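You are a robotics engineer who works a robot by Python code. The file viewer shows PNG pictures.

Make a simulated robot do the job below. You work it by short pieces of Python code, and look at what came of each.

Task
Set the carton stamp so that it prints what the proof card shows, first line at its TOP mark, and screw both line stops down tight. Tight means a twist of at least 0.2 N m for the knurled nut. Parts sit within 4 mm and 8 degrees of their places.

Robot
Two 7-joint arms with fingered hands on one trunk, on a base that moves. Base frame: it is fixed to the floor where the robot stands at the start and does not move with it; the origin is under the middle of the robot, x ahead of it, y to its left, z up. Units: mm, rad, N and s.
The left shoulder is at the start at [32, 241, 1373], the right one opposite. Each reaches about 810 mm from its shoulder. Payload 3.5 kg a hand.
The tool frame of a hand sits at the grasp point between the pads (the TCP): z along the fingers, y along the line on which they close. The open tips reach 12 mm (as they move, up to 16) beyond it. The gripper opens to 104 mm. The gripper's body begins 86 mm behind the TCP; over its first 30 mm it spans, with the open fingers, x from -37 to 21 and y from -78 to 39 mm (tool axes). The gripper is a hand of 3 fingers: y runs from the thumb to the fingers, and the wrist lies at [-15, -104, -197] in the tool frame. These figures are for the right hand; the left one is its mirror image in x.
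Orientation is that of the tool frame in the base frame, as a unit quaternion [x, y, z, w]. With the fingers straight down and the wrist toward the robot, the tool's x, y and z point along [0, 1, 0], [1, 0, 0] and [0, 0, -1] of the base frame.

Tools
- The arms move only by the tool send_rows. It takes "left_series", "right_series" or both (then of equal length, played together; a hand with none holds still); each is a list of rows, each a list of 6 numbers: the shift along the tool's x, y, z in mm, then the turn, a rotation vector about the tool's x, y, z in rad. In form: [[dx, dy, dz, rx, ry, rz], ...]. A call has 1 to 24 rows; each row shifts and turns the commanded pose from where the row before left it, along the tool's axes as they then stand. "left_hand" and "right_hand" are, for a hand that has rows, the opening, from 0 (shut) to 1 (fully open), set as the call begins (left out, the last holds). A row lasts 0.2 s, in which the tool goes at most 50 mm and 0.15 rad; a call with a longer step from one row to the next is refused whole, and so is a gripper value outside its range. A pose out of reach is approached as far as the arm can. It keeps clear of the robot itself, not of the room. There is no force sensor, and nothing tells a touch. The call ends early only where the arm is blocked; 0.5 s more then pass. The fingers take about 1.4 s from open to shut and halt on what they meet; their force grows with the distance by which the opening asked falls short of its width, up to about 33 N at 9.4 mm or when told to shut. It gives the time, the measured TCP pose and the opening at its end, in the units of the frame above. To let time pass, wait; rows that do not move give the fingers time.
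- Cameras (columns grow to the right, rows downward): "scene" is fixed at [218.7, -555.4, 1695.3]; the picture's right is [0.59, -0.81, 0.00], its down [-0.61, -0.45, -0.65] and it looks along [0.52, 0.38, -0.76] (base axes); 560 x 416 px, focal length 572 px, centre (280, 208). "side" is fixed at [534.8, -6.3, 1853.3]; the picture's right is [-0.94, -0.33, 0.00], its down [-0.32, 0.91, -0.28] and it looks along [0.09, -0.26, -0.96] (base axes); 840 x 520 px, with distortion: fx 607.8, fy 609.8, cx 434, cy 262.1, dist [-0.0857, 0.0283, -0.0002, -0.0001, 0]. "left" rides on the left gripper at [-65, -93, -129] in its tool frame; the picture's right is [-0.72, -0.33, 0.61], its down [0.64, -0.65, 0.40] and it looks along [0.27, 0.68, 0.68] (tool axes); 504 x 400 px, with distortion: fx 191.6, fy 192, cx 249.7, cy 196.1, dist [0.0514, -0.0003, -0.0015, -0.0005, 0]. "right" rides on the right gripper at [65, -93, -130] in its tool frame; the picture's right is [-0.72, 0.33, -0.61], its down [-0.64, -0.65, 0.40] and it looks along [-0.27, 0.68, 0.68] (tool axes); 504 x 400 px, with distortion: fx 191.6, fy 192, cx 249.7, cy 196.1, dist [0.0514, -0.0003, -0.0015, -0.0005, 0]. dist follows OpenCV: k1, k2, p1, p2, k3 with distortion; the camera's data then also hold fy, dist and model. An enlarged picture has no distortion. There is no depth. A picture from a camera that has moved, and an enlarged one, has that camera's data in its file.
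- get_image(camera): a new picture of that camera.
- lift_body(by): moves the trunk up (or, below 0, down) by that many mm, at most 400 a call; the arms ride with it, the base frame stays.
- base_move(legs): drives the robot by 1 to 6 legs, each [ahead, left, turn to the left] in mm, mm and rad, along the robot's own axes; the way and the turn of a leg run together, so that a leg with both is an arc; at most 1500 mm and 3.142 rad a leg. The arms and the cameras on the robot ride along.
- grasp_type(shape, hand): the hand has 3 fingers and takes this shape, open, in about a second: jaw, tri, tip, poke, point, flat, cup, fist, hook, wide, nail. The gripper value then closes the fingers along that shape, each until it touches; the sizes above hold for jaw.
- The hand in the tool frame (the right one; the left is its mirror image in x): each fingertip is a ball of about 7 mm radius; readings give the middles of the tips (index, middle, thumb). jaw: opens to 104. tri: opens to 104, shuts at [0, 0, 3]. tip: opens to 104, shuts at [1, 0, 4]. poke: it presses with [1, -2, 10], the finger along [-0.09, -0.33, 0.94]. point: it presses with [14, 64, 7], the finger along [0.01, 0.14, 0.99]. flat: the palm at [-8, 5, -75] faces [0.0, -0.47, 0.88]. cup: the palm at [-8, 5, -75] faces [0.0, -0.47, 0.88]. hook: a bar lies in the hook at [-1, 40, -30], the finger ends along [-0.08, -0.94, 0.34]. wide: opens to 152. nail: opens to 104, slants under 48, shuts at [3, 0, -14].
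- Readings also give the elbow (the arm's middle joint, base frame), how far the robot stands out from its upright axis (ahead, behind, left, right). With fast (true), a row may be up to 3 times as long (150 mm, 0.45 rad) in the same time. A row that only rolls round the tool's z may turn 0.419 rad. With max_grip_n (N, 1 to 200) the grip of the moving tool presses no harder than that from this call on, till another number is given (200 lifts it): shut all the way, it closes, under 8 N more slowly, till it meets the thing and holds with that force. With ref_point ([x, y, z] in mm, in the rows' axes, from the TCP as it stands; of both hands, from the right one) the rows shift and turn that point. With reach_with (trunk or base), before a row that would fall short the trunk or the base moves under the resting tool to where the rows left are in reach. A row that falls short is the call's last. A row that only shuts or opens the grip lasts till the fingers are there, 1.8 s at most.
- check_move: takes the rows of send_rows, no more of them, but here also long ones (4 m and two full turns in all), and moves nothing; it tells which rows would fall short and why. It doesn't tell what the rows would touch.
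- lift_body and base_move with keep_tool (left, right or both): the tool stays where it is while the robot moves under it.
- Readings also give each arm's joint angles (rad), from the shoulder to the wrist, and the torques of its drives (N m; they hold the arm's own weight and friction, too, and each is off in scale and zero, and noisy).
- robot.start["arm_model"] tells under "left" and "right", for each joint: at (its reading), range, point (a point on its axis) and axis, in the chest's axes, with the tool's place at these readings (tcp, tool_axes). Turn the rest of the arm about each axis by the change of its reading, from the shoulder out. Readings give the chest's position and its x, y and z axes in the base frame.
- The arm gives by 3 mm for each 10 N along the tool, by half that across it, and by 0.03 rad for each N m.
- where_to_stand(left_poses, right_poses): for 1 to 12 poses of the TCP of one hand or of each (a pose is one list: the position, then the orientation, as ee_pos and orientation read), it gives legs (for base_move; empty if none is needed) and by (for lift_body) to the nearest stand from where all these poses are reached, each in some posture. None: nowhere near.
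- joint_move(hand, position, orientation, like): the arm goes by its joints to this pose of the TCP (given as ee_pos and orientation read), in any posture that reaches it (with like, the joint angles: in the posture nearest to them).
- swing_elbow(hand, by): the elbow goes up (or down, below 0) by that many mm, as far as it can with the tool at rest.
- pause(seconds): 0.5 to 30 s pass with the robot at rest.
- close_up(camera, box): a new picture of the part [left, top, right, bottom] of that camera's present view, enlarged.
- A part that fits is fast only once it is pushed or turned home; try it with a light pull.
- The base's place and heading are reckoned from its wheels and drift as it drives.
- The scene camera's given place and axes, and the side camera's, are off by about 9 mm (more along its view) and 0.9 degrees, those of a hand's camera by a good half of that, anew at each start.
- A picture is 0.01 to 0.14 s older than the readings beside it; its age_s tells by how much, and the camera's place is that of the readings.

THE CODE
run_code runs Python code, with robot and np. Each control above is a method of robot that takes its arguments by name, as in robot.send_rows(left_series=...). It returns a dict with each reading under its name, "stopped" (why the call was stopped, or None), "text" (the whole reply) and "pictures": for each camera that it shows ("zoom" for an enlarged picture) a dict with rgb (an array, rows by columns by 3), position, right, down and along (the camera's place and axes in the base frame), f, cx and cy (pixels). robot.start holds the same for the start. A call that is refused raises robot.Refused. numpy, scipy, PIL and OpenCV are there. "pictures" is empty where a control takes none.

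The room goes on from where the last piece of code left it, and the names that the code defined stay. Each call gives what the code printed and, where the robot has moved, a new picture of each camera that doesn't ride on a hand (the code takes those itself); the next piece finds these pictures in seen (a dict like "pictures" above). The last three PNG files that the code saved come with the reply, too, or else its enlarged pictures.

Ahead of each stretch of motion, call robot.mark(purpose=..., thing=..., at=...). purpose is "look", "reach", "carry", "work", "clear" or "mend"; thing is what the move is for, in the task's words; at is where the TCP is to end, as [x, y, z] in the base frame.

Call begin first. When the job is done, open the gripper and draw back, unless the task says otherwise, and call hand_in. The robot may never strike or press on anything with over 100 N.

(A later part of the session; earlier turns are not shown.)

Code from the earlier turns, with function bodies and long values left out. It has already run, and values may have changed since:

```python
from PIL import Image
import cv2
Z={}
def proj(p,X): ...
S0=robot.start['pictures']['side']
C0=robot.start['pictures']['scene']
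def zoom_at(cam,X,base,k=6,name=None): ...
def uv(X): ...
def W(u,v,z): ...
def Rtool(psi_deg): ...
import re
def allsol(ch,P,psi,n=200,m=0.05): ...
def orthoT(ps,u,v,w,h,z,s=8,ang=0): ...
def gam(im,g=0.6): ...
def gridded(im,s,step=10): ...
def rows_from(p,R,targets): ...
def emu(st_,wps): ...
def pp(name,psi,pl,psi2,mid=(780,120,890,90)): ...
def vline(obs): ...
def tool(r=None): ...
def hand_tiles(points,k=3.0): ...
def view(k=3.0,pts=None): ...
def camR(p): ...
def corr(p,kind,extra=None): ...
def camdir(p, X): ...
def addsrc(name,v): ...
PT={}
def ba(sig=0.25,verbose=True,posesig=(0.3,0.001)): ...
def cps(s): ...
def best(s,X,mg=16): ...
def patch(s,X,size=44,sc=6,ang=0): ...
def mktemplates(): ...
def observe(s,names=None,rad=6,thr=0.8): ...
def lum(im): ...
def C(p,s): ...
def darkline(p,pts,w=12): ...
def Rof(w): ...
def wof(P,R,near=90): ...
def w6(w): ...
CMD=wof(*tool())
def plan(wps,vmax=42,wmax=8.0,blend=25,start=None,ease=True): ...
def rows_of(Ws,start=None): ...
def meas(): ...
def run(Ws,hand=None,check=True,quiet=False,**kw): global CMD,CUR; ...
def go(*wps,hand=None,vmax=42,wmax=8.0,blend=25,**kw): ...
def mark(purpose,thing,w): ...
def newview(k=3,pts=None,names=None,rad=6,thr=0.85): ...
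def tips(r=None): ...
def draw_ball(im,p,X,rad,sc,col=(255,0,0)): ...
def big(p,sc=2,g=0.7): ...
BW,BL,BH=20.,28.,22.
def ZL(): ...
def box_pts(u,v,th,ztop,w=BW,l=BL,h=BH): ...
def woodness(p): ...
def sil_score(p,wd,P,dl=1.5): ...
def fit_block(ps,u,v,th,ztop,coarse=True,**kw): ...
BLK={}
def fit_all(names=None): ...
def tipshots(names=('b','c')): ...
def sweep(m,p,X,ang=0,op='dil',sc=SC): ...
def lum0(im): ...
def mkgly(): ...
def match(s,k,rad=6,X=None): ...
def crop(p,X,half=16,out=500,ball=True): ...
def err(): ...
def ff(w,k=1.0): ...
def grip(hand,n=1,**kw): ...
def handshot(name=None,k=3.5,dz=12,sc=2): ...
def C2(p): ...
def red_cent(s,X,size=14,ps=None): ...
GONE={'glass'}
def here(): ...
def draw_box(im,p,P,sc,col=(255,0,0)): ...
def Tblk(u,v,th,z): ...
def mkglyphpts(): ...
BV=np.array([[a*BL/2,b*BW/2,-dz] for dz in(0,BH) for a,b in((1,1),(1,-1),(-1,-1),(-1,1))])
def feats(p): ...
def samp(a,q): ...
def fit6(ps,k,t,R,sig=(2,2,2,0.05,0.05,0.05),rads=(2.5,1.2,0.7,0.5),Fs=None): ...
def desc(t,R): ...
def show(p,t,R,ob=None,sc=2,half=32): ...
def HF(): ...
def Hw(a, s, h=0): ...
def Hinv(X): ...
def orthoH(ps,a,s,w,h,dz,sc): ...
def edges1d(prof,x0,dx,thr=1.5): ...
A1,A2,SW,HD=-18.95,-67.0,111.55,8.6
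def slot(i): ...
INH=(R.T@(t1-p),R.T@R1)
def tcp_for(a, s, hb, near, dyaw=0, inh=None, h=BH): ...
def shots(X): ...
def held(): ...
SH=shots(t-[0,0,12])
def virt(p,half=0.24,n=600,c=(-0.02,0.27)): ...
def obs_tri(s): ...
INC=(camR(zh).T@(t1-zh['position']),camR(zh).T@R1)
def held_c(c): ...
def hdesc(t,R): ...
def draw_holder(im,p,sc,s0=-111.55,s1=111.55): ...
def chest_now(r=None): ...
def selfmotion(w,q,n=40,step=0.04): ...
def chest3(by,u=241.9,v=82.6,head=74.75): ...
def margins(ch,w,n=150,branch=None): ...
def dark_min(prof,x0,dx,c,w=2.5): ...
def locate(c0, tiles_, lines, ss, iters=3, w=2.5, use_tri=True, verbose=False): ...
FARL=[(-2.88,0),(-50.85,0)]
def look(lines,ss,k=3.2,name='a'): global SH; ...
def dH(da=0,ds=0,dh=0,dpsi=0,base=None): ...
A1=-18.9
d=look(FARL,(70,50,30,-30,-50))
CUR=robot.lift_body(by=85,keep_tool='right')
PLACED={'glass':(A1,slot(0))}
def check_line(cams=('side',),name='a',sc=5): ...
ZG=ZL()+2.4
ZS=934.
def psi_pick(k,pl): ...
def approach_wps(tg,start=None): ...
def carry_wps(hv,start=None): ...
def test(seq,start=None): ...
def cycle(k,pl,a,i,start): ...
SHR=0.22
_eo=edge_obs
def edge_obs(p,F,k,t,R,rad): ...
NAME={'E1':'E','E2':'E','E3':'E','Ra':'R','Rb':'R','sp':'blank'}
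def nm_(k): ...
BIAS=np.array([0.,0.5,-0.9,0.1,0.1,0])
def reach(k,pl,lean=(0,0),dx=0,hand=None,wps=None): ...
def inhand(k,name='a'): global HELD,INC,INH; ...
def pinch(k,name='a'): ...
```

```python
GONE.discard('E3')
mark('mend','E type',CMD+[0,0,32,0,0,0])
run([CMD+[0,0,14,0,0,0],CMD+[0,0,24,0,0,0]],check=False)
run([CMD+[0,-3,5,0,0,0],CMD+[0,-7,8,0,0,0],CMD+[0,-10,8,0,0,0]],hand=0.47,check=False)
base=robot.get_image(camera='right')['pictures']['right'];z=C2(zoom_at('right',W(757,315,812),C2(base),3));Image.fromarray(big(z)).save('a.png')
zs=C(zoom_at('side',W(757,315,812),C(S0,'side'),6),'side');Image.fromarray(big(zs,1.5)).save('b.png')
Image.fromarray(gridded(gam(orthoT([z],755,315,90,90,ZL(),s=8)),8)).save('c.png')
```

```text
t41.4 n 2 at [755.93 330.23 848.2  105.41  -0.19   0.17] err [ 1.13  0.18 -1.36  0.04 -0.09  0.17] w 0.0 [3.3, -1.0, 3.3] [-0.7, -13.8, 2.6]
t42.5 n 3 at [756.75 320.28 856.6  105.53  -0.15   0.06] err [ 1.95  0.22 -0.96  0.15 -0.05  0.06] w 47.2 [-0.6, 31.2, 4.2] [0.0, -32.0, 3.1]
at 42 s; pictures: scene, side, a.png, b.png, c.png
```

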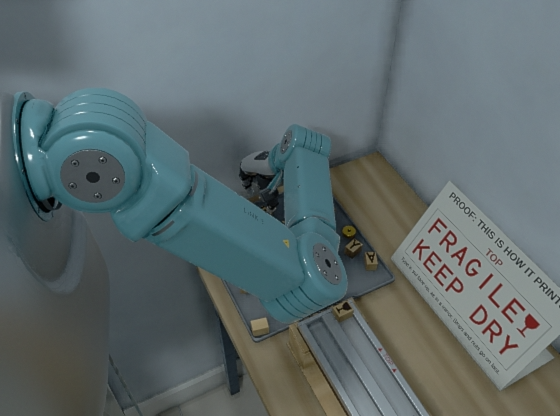

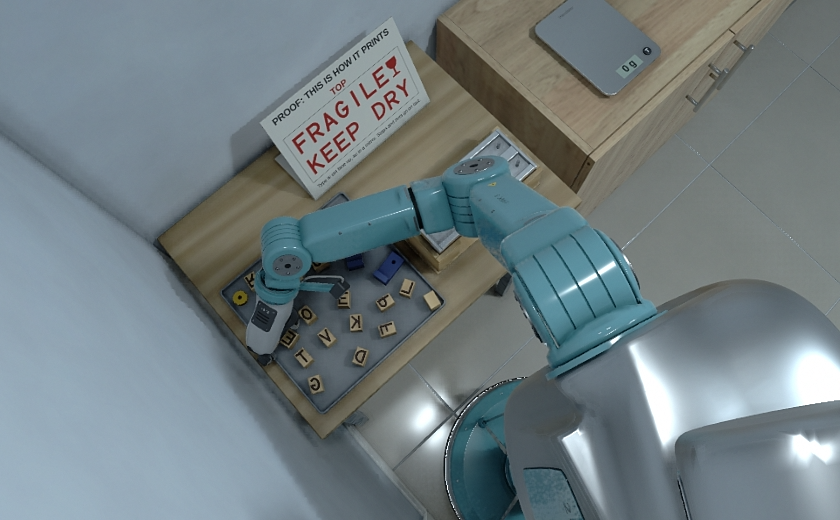

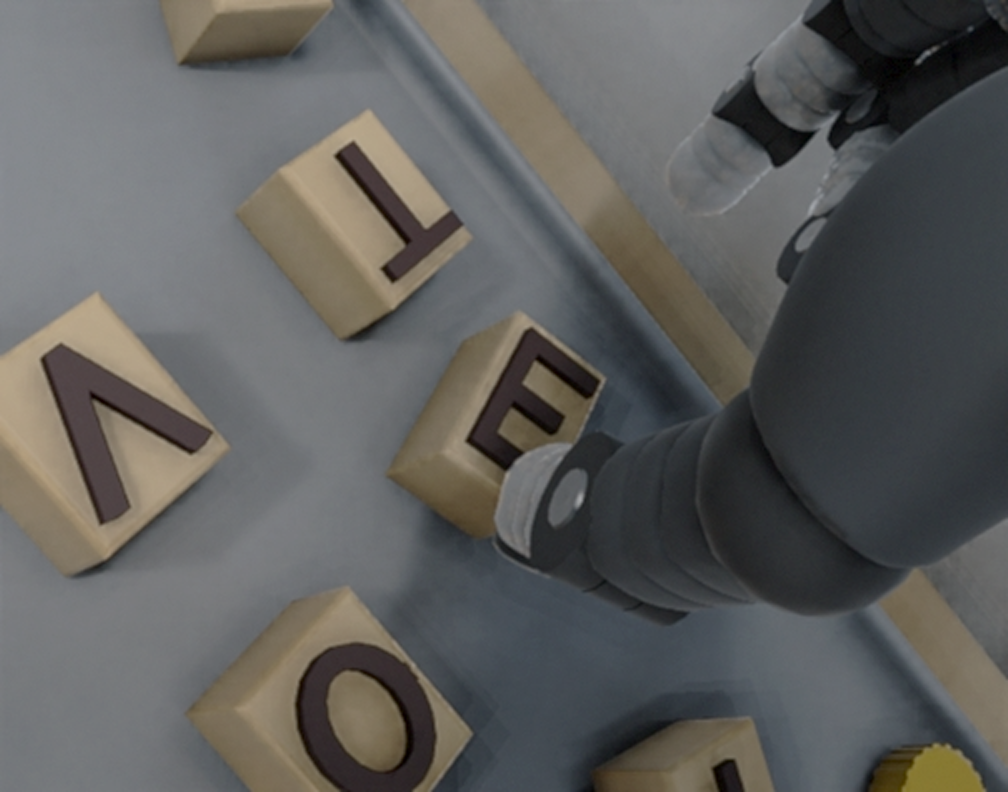

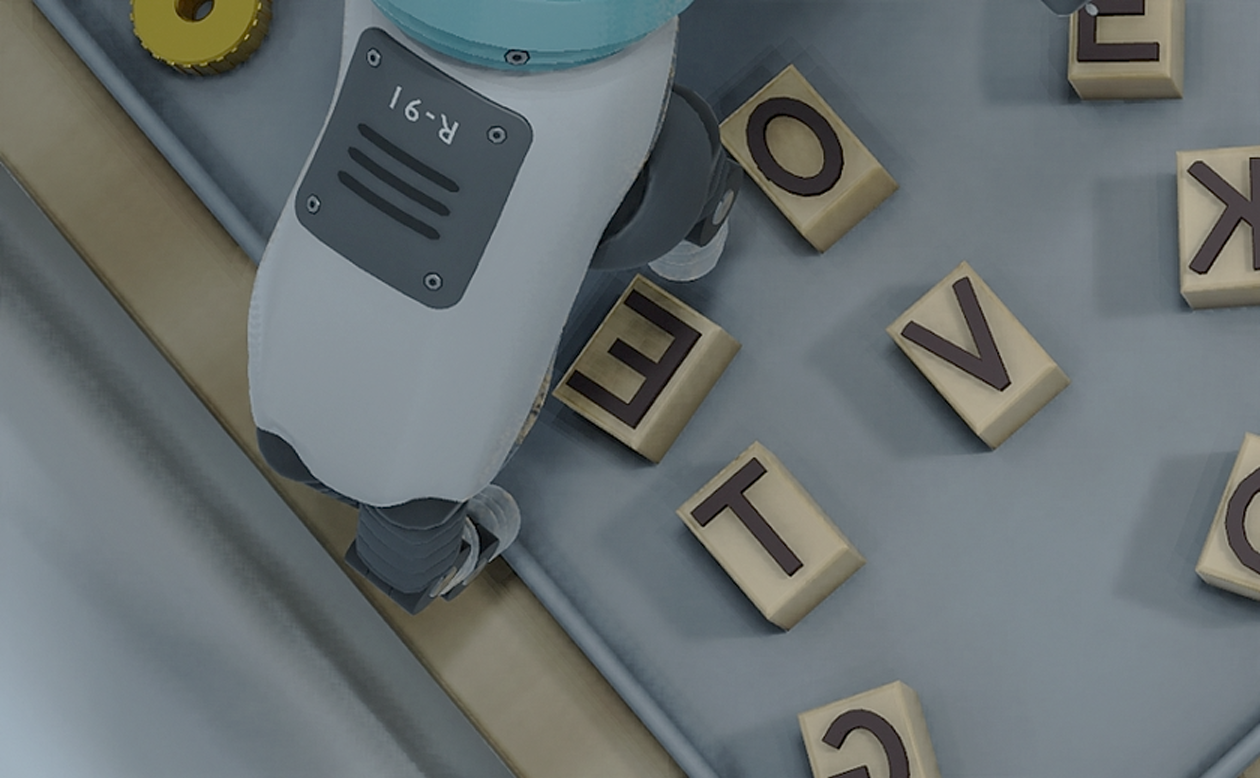

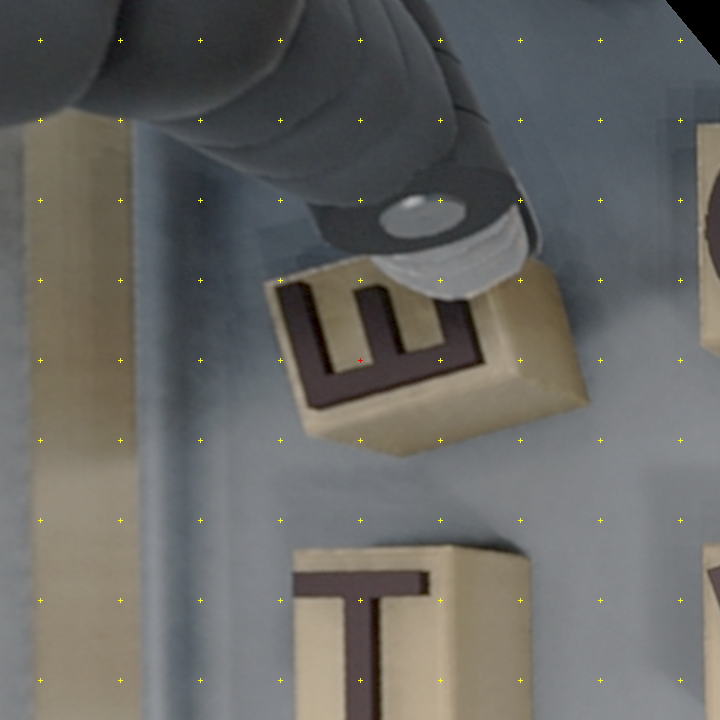

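```python
def refit(k,guess,ps):
    t,R=Tblk(*guess,ZL()-1.6);t,R,inf,ob=fit6(ps,k,t,R,sig=(4,4,0.2,0.005,0.005,0.15),rads=(4,2.5,1.2,0.7,0.5));d=desc(t,R)
    BLK[k]=np.r_[d[:2],d[3]+360*round((guess[2]-d[3])/360)];print(k,BLK[k],inf);return t,R,ob
t,R,ob=refit('E3',(757.5,311.5,-74.5),[zs]);Image.fromarray(show(zs,t,R,ob[0])).save('b.png')
def tipy(o): return 7.2+52*o
def obstacles(skip):
    P=[]
    for k,b in BLK.items():
        if k in GONE or k==skip:continue
        c=np.array([uv(x)[:2] for x in box_pts(*b,0)[:4]]);P+=[(k,np.concatenate([np.linspace(c[i],c[(i+1)%4],15) for i in range(4)]))]
    for k in ('nut1','nut2'):
        if k not in GONE and k!=skip:t=np.linspace(0,6.28,40);P.append((k,uv(PT[k])[:2]+13*np.c_[np.cos(t),np.sin(t)]))
    for k,a in (('stop1',152),('stop2',102)):
        if k not in GONE and k!=skip:
            d=np.array([np.cos(np.radians(a)),np.sin(np.radians(a))]);n=np.array([-d[1],d[0]])
            P.append((k,np.array([uv(PT[k])[:2]+d*x+n*y for x in (31.5,42.5) for y in np.linspace(-14,14,9)])))
    return P
def clear(k,psi,o,dx=0):
    y=np.array([np.cos(np.radians(psi)),np.sin(np.radians(psi))]);x=np.array([-y[1],y[0]]);c=BLK[k][:2]+0.6*y+dx*x;out=[]
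    for sg,r,off in ((1,8,1.5),(-1,9.5,2.5)):
        q=c+sg*y*(tipy(o)+off);out.append(min((round(float(np.linalg.norm(P-q,axis=1).min()-r),1),n) for n,P in obstacles(k)))
    return out
for k,pl in [('E3',180),('Y',0),('Rb',0),('D',180),('sp',180),('P',0),('E1',0),('E2',0),('L',180),('I',180),('G',180),('A',180),('Ra',180),('F',0),('K',0)]:print(k,clear(k,psi_pick(k,pl),0.47))
BIAS=np.array([1.2,0.2,-1.0,0.1,0,0.05])
def target(k,pl,lean=(0,0),dx=0):
    psi=psi_pick(k,pl);tg=w6((*BLK[k][:2],ZG,psi,*lean))
    if any(lean): tg[:3]+=uv(Rtool(psi)@[0,0,9.5]-Rof(tg)@[0,0,9.5])
    tg[:3]+=uv(Rof(tg)@[dx,0.6,0]);return tg
def reach(k,pl,lean=(0,0),dx=0,hand=0.47,wps=None,purpose='reach'):
    tg=target(k,pl,lean,dx);mark(purpose,nm_(k),tg);t=tg-BIAS;pre=t+[0,0,24,0,0,0]
    wp=(wps or approach_wps)(t)[:-1];wp[-1][2]=max(wp[-1][2],pre[2]+14)
    run(plan(wp+[pre],blend=20),hand=hand)
    descend(tg)
def descend(tg):
    e=meas()-CMD;e=0.6*e+0.4*BIAS;e[3:]=BIAS[3:]
    if np.linalg.norm((meas()-tg)[:2])>5:raise RuntimeError('off above the piece')
    t=tg-e;h=CMD[2]-t[2]
    run([t+[0,0,h*0.72,0,0,0],t+[0,0,h*0.33,0,0,0],t+[0,0,h*0.08,0,0,0],t],check=False)
    if abs((meas()-tg)[2])>2.5 or np.linalg.norm((meas()-tg)[:2])>3.5:
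        run([CMD+[0,0,12,0,0,0],CMD+[0,0,24,0,0,0]],check=False);raise RuntimeError('not down')
tg=target('E3',180);mark('mend','E type',tg);t=tg-BIAS
go(t+[0,0,25,0,0,0],vmax=10);descend(tg);pinch('E3')
```

```text
E3 [760.24 311.23 -74.35] [(109, 164, 0.05)]
E3 [(19.3, 'T'), (-2.5, 'O')]
Y [(13.8, 'nut2'), (15.1, 'Rb')]
Rb [(-7.1, 'E1'), (20.6, 'stop1')]
D [(47.3, 'G'), (7.0, 'K')]
sp [(57.7, 'L'), (3.1, 'L')]
P [(5.2, 'K'), (-7.0, 'L')]
E1 [(18.1, 'O'), (9.5, 'Rb')]
E2 [(3.8, 'K'), (12.3, 'stop1')]
L [(3.3, 'P'), (37.3, 'stop2')]
I [(21.2, 'E3'), (-4.2, 'B')]
G [(59.6, 'T'), (-5.6, 'T')]
A [(4.1, 'Y'), (47.8, 'Y')]
Ra [(23.6, 'B'), (-3.9, 'I')]
F [(6.2, 'K'), (31.3, 'P')]
K [(2.4, 'E2'), (-0.4, 'D')]
t43.3 n 2 at [760.37 311.67 848.7  105.53  -0.04   0.11] err [ 1.49  0.06 -1.96 -0.02 -0.04  0.16] w 47.4 [-0.6, 31.2, 4.2] [-0.3, -32.5, 2.8]
t44.3 n 4 at [758.64 310.87 824.8  105.53  -0.15   0.06] err [-0.07 -0.82 -1.44 -0.02 -0.15  0.11] w 47.4 [-0.6, 31.2, 4.2] [-0.3, -32.5, 2.8]
t46.2 n 1 at [758.64 310.87 824.8  105.53  -0.15   0.06] err [-0.07 -0.82 -1.44 -0.02 -0.15  0.11] w 25.3 [1.0, 20.5, 4.1] [0.1, -18.3, 3.0]
in hand [-0.47  2.09  4.4 ] pose [759.04 313.33 820.84 -73.4    0.61  -0.5 ] map [760.24 311.23 -74.35] [(63, 107, 0.08)]
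at 46 s; pictures: scene, side, b.png, a.png
```

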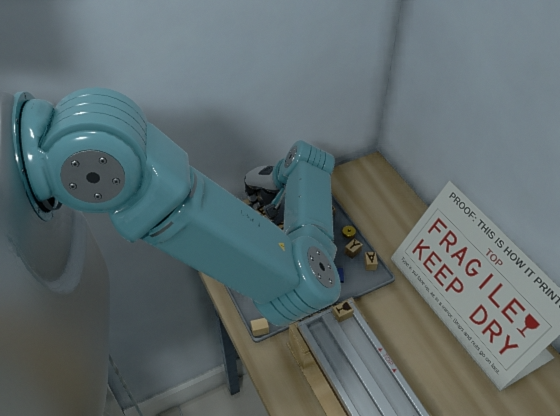

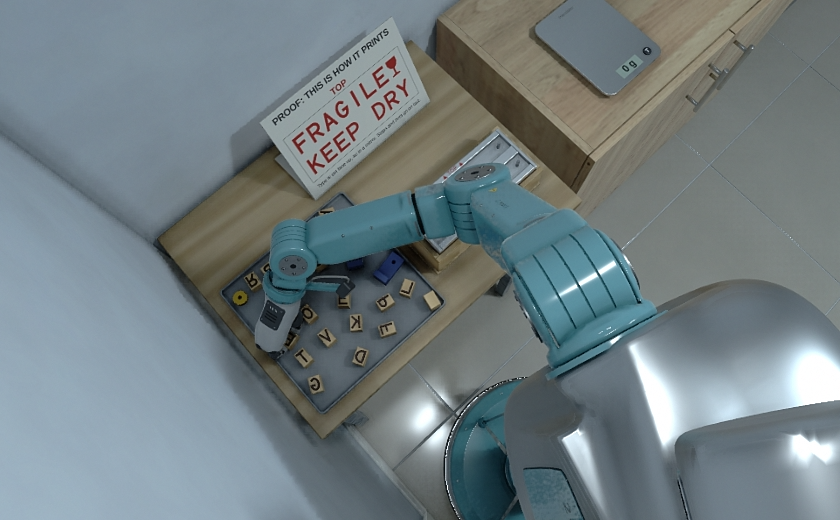

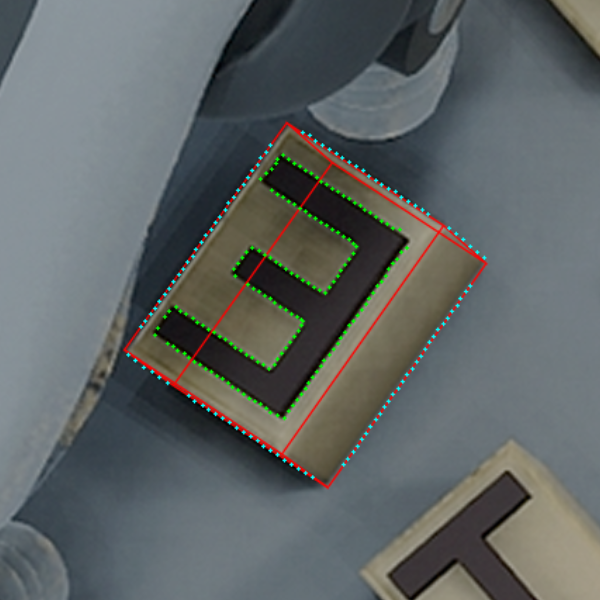

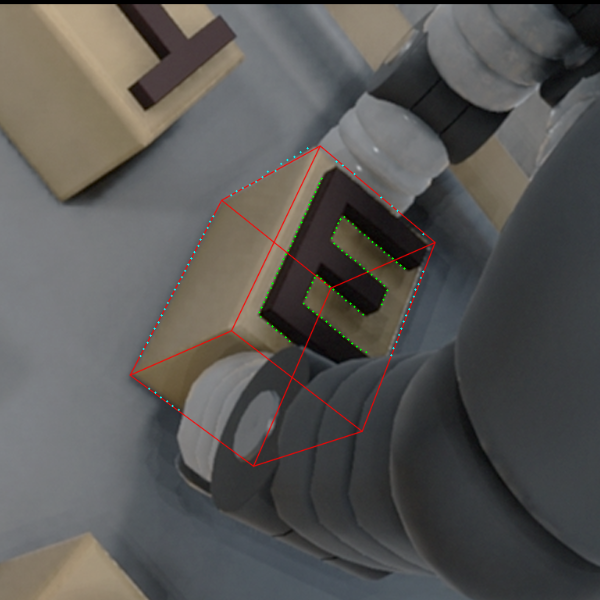

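```python
HB={180:np.array([2.3,0.,-0.8,0.15,0.2,0]),0:np.array([1.2,0.2,-1.0,0.1,0,0.05])}
def carry(k,a,i,pl,gap=3.0,wps=None,hb=3.0):
    global HV
    hv=tcp_for(a,slot(i)-gap,hb,pl);mark('carry',nm_(k),tcp_for(a,slot(i),-HD,pl));HV=hv-HB[pl]
    P1=plan((wps or carry_wps)(HV)[:-1]+[HV+[0,0,5,0,0,0]],blend=22)
    run(np.vstack([P1,HV]));print(CUR['right_joint angles'],uv(CUR['right_elbow']).round())
def verify_held(name='b'):
    z=SH['hand'];t,R=held_c(z);t1,R1,inf,ob=fit6([z],HELD,t,R,sig=(0.3,1,0.3,0.02,0.02,0.04),rads=(1.5,0.8,0.5));d=hdesc(t1,R1);print('refit',d,inf)
    if name:Image.fromarray(show(z,t1,R1,ob[0],half=40)).save(name+'.png')
    return d
carry('E3',A1,1,180)
d=look(FARL,(55,40,25,-30,-50));d2=verify_held()
```

```text
t49.3 n 13 at [764.57 -11.29 909.8  179.55  -1.09  -0.68] err [ 0.9  -0.3  -0.15  0.04 -0.13 -0.1 ] w 25.3 [1.0, 20.5, 4.1] [0.1, -18.3, 3.0]
[-0.983, 0.761, 0.85, 1.623, 1.587, -1.745, -2.421] [ 654. -161. 1199.]
locate [-0.15 -0.04 -0.33] [-0.05 -0.01 -0.1 ] n 12 tri 2 rms 0.044399999999999995
held a,s,h,yaw,tilt [-20.54  77.09   3.27   0.02  -0.35  -0.22]
refit [-20.57  77.02   3.08   0.21  -0.21   0.04] [(51, 87, 0.07)]
at 49 s; pictures: scene, side, a.png, b.png
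```

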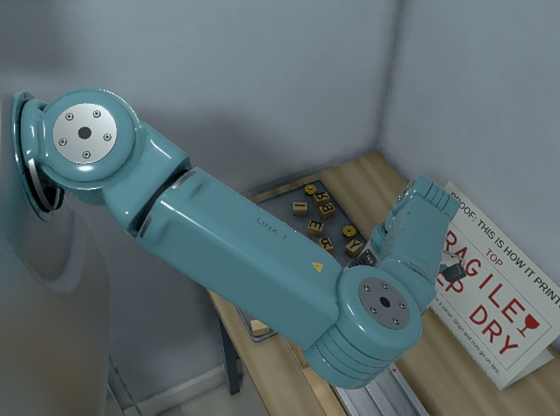

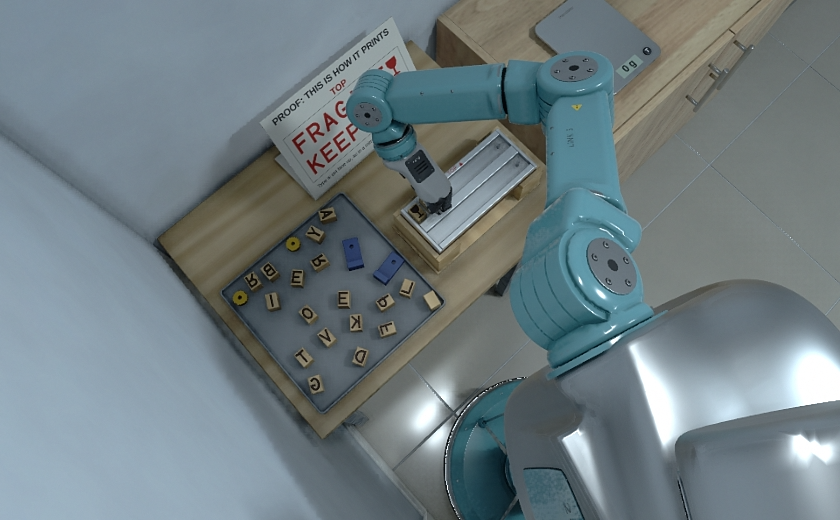

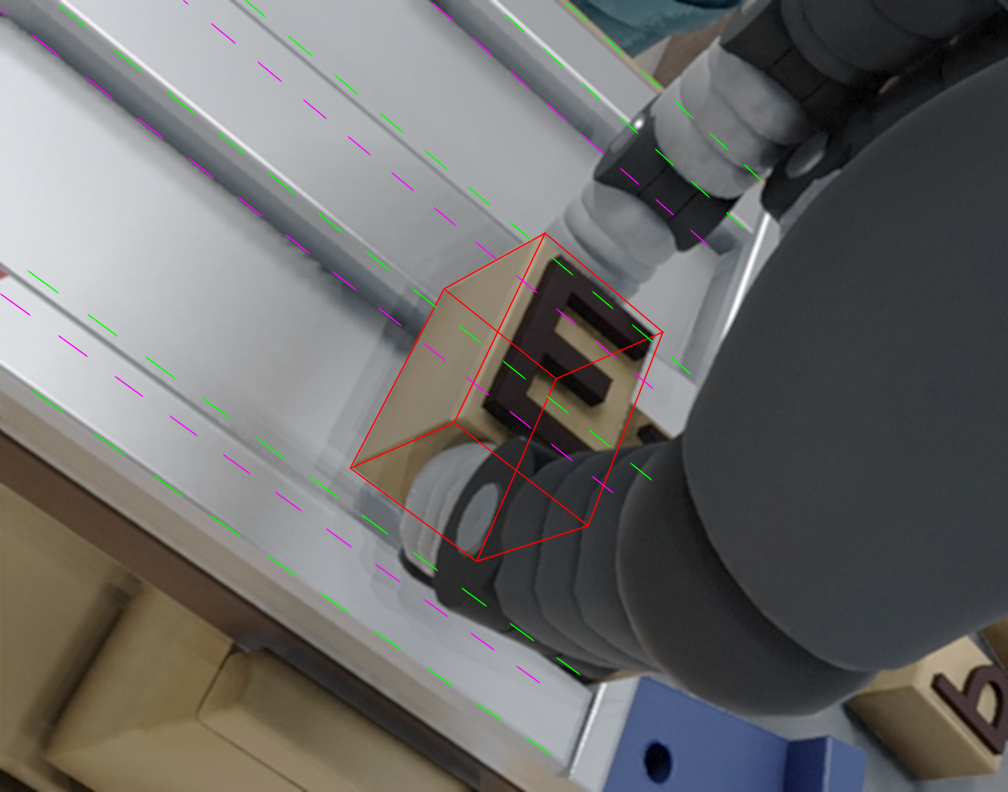

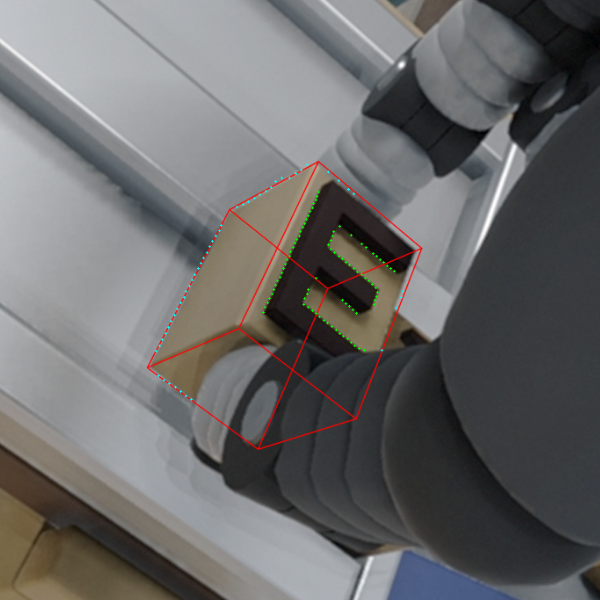

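```python
def insert(d,a,i,over=0.2,hend=-7.5):
    da=a-d[0];dh=hend-d[2];ds=slot(i)+over-d[1];dp=-d[3] if abs(d[3])>0.5 else 0
    s0=np.clip(ds-2.5,-3,1.0)
    rows=[dH(da,s0,-0.5,dp)]+([dH(da,s0,-1.5,dp)] if abs(da)>1.2 else [])+[dH(da,s0,dh*0.45,dp),dH(da,s0,dh*0.85,dp),dH(da,s0+(ds-s0)*0.3,dh,dp),dH(da,ds,dh,dp)]
    run(rows)
def release(k,a,i,hand=0.37,up=None):
    mark('clear',nm_(k),dH(0,0,36));grip(hand);PLACED[k]=(a,slot(i))
    go(dH(0,0,ZS-CMD[2]),vmax=16)
def measure_placed(names=None,cams=('side',),name='c'):
    check_line(cams,name)
    for k in names or PLACED:
        a,s=PLACED[k];X=Hw(a,s,BH-HD);t,R=Tblk(X[0],X[1],HF()[1],X[2]);ps=[]
        for cam in cams:
            ps.append(min(Z['H'+cam],key=lambda p:np.linalg.norm(proj(p,t)-np.array(p['rgb'].shape[1::-1])/2)))
        try:
            t,R,inf,ob=fit6(ps,k,t,R,sig=(1.5,2,0.1 if len(ps)==1 else 1,0.005,0.005,0.05),rads=(2,1.2,0.7,0.5));d=hdesc(t,R);print(k,'da %.2f ds %.2f h %.2f yaw %.1f'%(d[0]-a,d[1]-s,d[2],d[3]),inf)
        except Exception as e:print(k,'unseen')
insert((d+d2)/2,A1,1)
d=look(FARL,(55,40,25,-30,-50));d2=verify_held()
```

```text
t50.8 n 6 at [766.51  -7.45 898.6  179.71  -1.28  -0.56] err [ 1.24 -1.17 -0.68  0.2  -0.33  0.01] w 25.1 [1.0, 20.5, 4.1] [0.3, -18.1, 3.4]
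locate [-0.62  0.39  0.89] [0.06 0.03 0.1 ] n 12 tri 2 rms 0.043199999999999995
held a,s,h,yaw,tilt [-19.25  82.32  -7.16   0.14  -0.46  -0.15]
refit [-19.21  81.39  -7.24  -0.1   -0.68   0.91] [(38, 84, 0.08)]
at 51 s; pictures: scene, side, a.png, b.png
```

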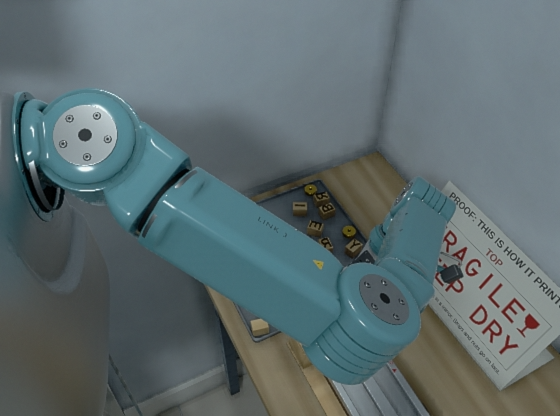

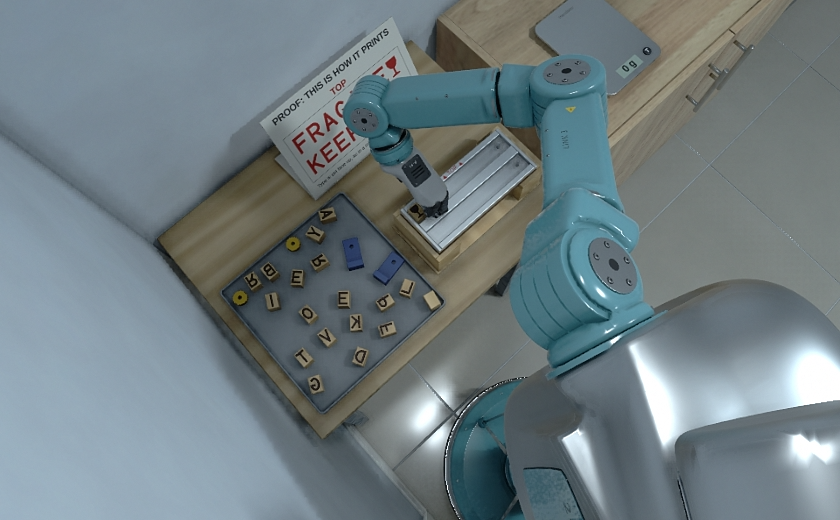

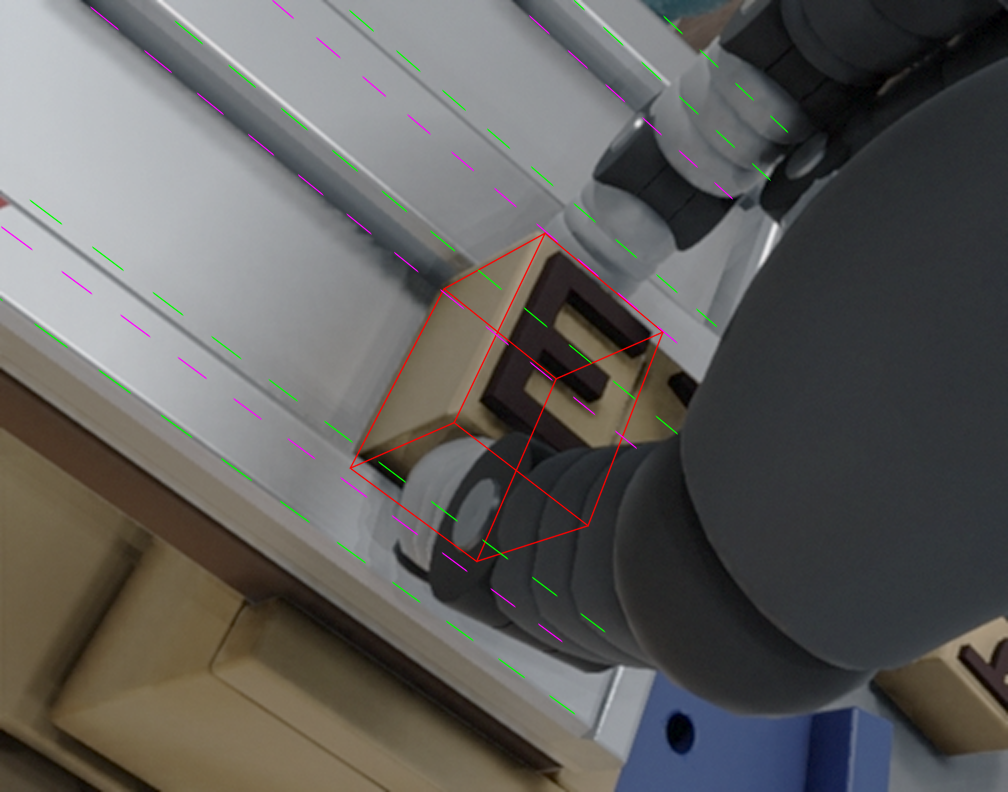

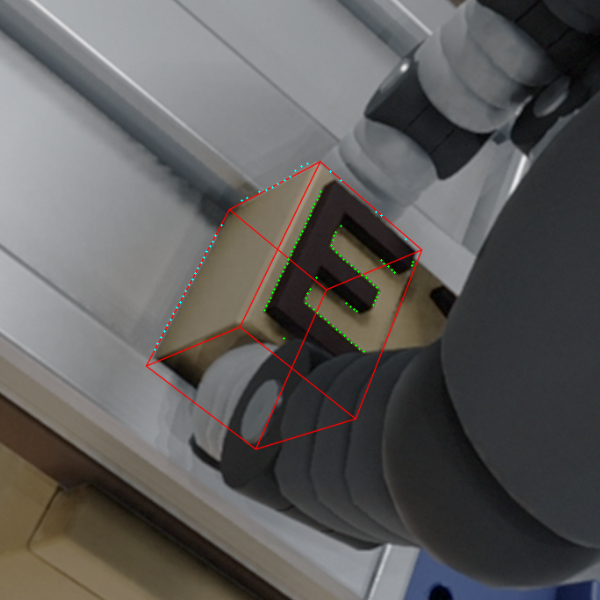

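```python
release('E3',A1,1)
zs=C(zoom_at('side',PT['O'],C(S0,'side'),6),'side');print(BLK['O']);refit('O',BLK['O'],[zs])
def grip_plan(k,pl,gone=()):
    psi=psi_pick(k,pl);y=np.array([np.cos(np.radians(psi)),np.sin(np.radians(psi))]);x=np.array([-y[1],y[0]]);ob=[(n,P) for n,P in obstacles(k) if n not in gone];P=np.concatenate([p for n,p in ob]);bs=None
    for o in np.arange(0.30,0.431,0.01):
        for dx in (0,-1.5,1.5,-3,3):
            for dy in np.arange(-2,3.1,0.5):
                c=BLK[k][:2]+dy*y+dx*x;T=tipy(o)
                m=[T+dy-14-7,T-dy-14-8,np.linalg.norm(P-(c+y*(T+1.5)),axis=1).min()-7.5,np.linalg.norm(P-(c-y*(T+2)),axis=1).min()-8.5]
                sc=min(min(m),6)-0.15*abs(dx)-0.1*abs(dy-0.6)
                if bs is None or sc>bs[0]:bs=(sc,round(o,2),dx,dy,np.round(m,1))
    return bs[1:]
g=[]
for k,pl in [('Y',0),('Rb',0),('D',180),('sp',180),('L',180),('P',0),('E1',0),('E2',0),('I',180),('G',180),('A',180),('Ra',180),('F',0),('K',0)]:
    print(k,grip_plan(k,pl,g));g.append(k)
measure_placed()
```

```text
t52.3 n 1 at [766.93  -6.32 898.3  179.71  -1.08  -0.68] err [ 1.67 -0.04 -0.98  0.2  -0.13 -0.1 ] w 37.6 [0.0, 26.6, 3.8] [0.3, -27.2, 2.4]
t53.6 n 4 at [765.83  -4.64 932.   179.71  -1.08  -0.68] err [ 0.56  1.63 -2.    0.2  -0.13 -0.1 ] w 37.7 [0.0, 26.6, 3.8] [0.3, -27.2, 2.4]
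[772.29 262.07   0.7 ]
O [772.27 260.31   2.12] [(104, 134, 0.06)]
Y (np.float64(0.41), 0, np.float64(0.5), array([ 8. ,  6. , 13.8, 16.1]))
Rb (np.float64(0.3), 3, np.float64(-0.5), array([ 1.3,  1.3,  1.5, 21.6]))
D (np.float64(0.41), 0, np.float64(0.5), array([ 8. ,  6. , 49.8, 10.4]))
sp (np.float64(0.41), 0, np.float64(0.5), array([ 8. ,  6. , 55.3,  6.8]))
L (np.float64(0.41), 3, np.float64(0.5), array([ 8. ,  6. ,  6.7, 38.7]))
P (np.float64(0.41), 0, np.float64(0.5), array([ 8. ,  6. ,  8.7, 22.1]))
E1 (np.float64(0.41), 0, np.float64(0.5), array([ 8. ,  6. , 20.7, 16.7]))
E2 (np.float64(0.41), -3, np.float64(0.5), array([ 8. ,  6. ,  7.2, 17.7]))
I (np.float64(0.36), -3, np.float64(0.5), array([ 5.4,  3.4, 36. ,  3.6]))
G (np.float64(0.35), 3, np.float64(0.5), array([ 4.9,  2.9, 54.4,  2.6]))
A (np.float64(0.41), 0, np.float64(0.5), array([ 8. ,  6. , 34.1, 87.8]))
Ra (np.float64(0.41), 0, np.float64(0.5), array([ 8. ,  6. , 21.9, 17.9]))
F (np.float64(0.41), 0, np.float64(0.5), array([ 8. ,  6. ,  8.7, 63.9]))
K (np.float64(0.41), 0, np.float64(0.5), array([ 8. ,  6. , 53.8, 25.9]))
glass da 0.94 ds -0.16 h -8.60 yaw -0.6 [(34, 100, 0.08)]
E3 da 0.48 ds -0.26 h -8.60 yaw -0.0 [(11, 28, 0.06)]
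at 54 s; pictures: scene, side, c.png
```

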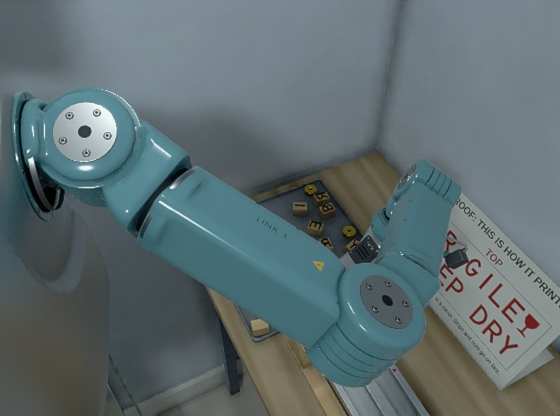

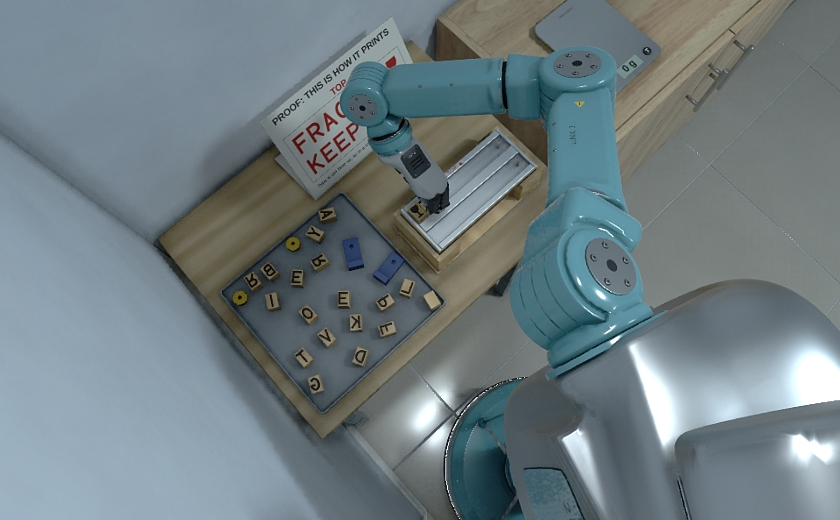

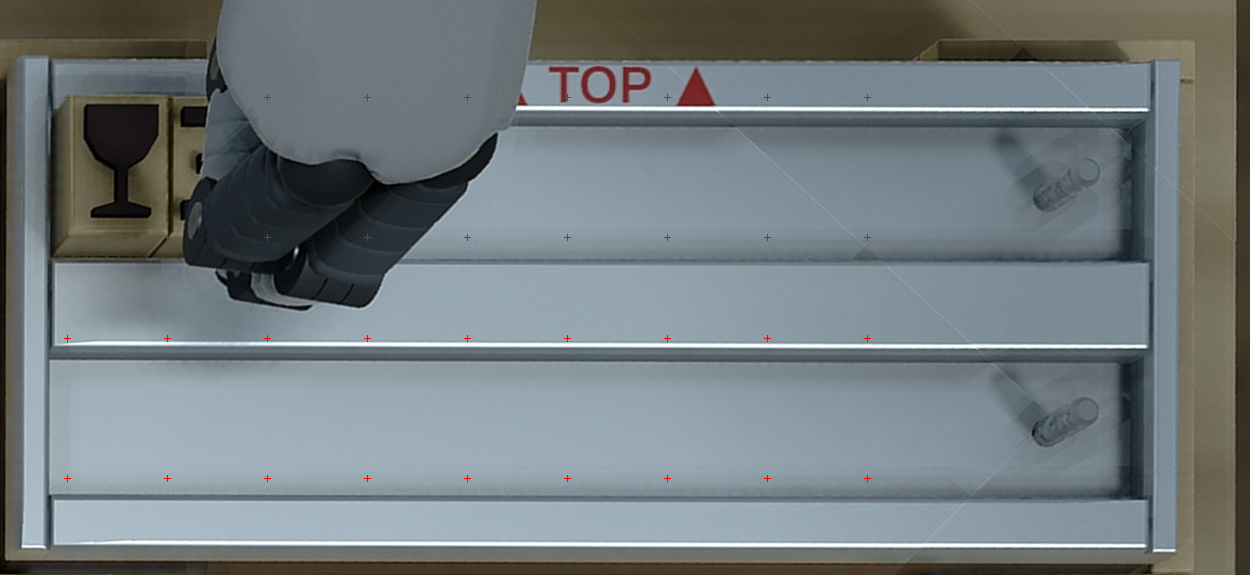

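```python
def inhand(k,name='a'):
    global INC,INH,HELD
    base=robot.get_image(camera='right')['pictures']['right'];b=C2(base);p,R=tool()
    pm=p+R@np.array([65,-93,-129.7]);sh=0.5*(pm-base['position']);b['position']=b['position']+sh
    z=C2(zoom_at('right',p+R@[0,0,14],b,5));z['position']=z['position']+sh
    ft=CUR['right_fingertips'];yc=(ft[0][1]+ft[2][1])/2+0.8
    p=p-sh;X=W(*BLK[k][:2],ZL()-1.6);y=R[:,1].copy();y[2]=0;y/=np.linalg.norm(y)
    X=X+y*((p+R@[0,yc,9.5]-X)@y);t,Rb=Tblk(*uv(X)[:2],BLK[k][2],X[2])
    t1,R1,inf,ob=fit6([z],k,t,Rb,sig=(0.8,2,0.3,0.012,0.012,0.06))
    INC=(camR(z).T@(t1-z['position']),camR(z).T@R1);INH=(R.T@(t1-p),R.T@R1);HELD=k;GONE.add(k)
    print('in hand',INH[0],'yc %.1f'%yc,'pose',desc(t1,R1),'map',BLK[k],inf)
    if name:Image.fromarray(show(z,t1,R1,ob[0],half=36)).save(name+'.png')
    gap=ft[0][1]-ft[2][1]
    if not(35<gap<43) or inf[0][0]<25:raise RuntimeError('odd grip')
NEARL=[(-34.96,0),(-83.06,0)]
reach('E1',0,hand=0.41);pinch('E1')
```

```text
t55.6 n 8 at [835.51 232.87 849.3  134.38  -0.09  -0.07] err [ 0.98 -1.09 -0.36 -0.14 -0.09 -0.02] w 41.2 [0.3, 27.5, 3.4] [0.2, -28.6, 2.7]
t56.8 n 4 at [836.16 235.92 824.1  134.5   -0.09  -0.07] err [ 1.51  1.19 -1.18 -0.02 -0.09 -0.02] w 41.2 [0.3, 27.5, 3.4] [0.2, -28.6, 2.7]
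t58.3 n 1 at [836.34 235.79 824.4  134.5   -0.09  -0.07] err [ 1.69  1.06 -0.88 -0.02 -0.09 -0.02] w 22.3 [0.8, 17.6, 4.1] [0.4, -21.0, 2.8]
in hand [-0.6  -1.11  3.64] yc -0.9 pose [837.27 234.91 820.87 135.68   0.57  -0.28] map [836.15 233.73 134.62] [(62, 72, 0.07)]
at 58 s; pictures: scene, side, a.png
```

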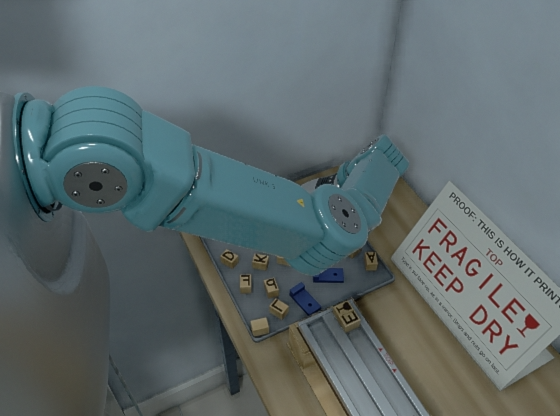

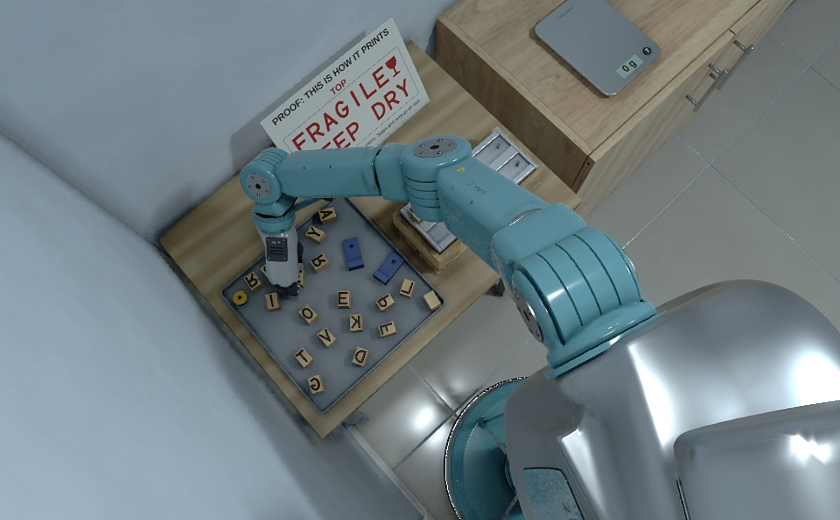

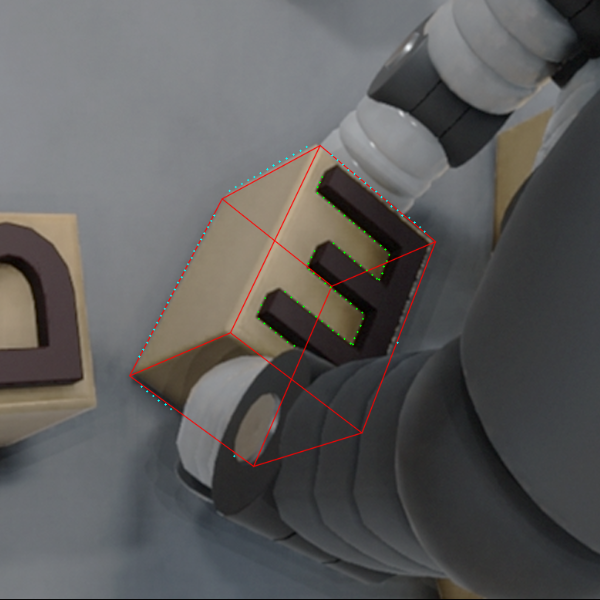

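```python
def descend(tg):
    e=meas()-CMD;e=0.3*e+0.7*BIAS;e[3:]=BIAS[3:]
    if np.linalg.norm((meas()-tg)[:2])>5:raise RuntimeError('off above the piece')
    t=tg-e;h=CMD[2]-t[2]
    run([t+[0,0,h*0.72,0,0,0],t+[0,0,h*0.33,0,0,0],t+[0,0,h*0.08,0,0,0],t],check=False)
    if abs((meas()-tg)[2])>2.8 or np.linalg.norm((meas()-tg)[:2])>4:
        run([CMD+[0,0,12,0,0,0],CMD+[0,0,24,0,0,0]],check=False);raise RuntimeError('not down')
def look(lines,ss,k=3.2,name='a',w=2.5):
    global SH
    base=robot.get_image(camera='right')['pictures']['right'];b=C2(base);t,R=held_c(b)
    zb=C2(zoom_at('right',t-[0,0,12],b,4));am=np.mean([l[0] for l in lines])
    ts=[b,zb]+[C2(zoom_at('right',W(*Hw(am,s,0)),b,k)) for s in (max(ss)-15,min(ss)+15)]+[C2(zoom_at('right',W(*Hw(0,0,0)),b,k))]
    loc,x=locate(b,ts,lines,ss,verbose=True,w=w);zb=loc(zb);SH=dict(base=loc(b),hand=zb,tiles=[loc(p) for p in ts])
    t,R=held_c(zb);d=hdesc(t,R);print('held a,s,h,yaw,tilt',d)
    if name:
        q=loc(C2(zoom_at('right',t-[0,0,12],b,2.2)));Image.fromarray(draw_holder(draw_box(big(q,2),q,t+BV@R.T,2),q,2)).save(name+'.png')
    return d
carry('E1',A2,5,0,gap=8)
d=look(NEARL,(15,30,45,60));d2=verify_held()
Image.fromarray(orthoH(SH['tiles'],-43,30,170,115,0,7)).save('c.png')
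for ss in (20,40,60):print(ss,edges1d(orthoH(SH['tiles'],-45,ss,12,110,0,10).astype(float).mean((1,2)),10,-0.1,1.5))
```

```text
t63.0 n 21 at [718.18 -96.97 909.5   -0.39   0.63   0.15] err [ 1.29 -1.31  0.15  0.15  0.01 -0.11] w 23.3 [0.8, 16.6, 4.0] [1.3, -21.2, 1.7]
[-1.147, -0.243, 0.965, 2.258, 0.489, -0.757, 0.574] [ 363. -187. 1194.]
code43:6: RuntimeWarning: invalid value encountered in scalar divide
  return X-((yy*m).sum()/m.sum()-n)/12*U-((xx*m).sum()/m.sum()-n)/12*V,m.sum()/144
locate [-1.42 -1.06  0.7 ] [-0.04 -0.01  0.01] n 5 tri 1 rms 0.0456
held a,s,h,yaw,tilt [-68.77  -8.02   4.83  -0.05  -0.05  -0.15]
refit [-68.28  -7.27   4.79  -0.37  -0.59  -0.5 ] [(53, 61, 0.09)]
20 [(-2.9, 11.2), (-4.1, -9.0), (-6.7, -2.5), (-12.1, 4.7), (-34.7, 2.2), (-51.2, 14.1), (-52.2, -15.6), (-54.3, -2.5), (-58.0, 6.9), (-82.7, -2.6), (-83.4, 5.5), (-91.7, 17.3), (-92.6, -19.5), (-97.7, -10.3)]
40 [(-3.0, 9.7), (-4.0, -11.5), (-6.7, -1.6), (-12.0, 4.8), (-34.6, 1.9), (-51.1, 14.2), (-51.9, -16.3), (-54.2, -2.0), (-57.9, 7.8), (-82.7, -2.5), (-83.4, 6.0), (-91.6, 15.7), (-92.5, -16.3), (-97.6, -10.8)]
60 [(-3.0, 11.1), (-4.0, -13.0), (-6.7, -1.6), (-12.0, 5.2), (-34.6, 1.9), (-51.0, 15.3), (-51.8, -17.8), (-57.9, 7.5), (-82.6, -2.7), (-83.3, 6.2), (-91.5, 15.9), (-92.2, -18.5), (-94.1, 1.8), (-97.6, -12.8)]
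at 63 s; pictures: scene, side, a.png, b.png, c.png
```

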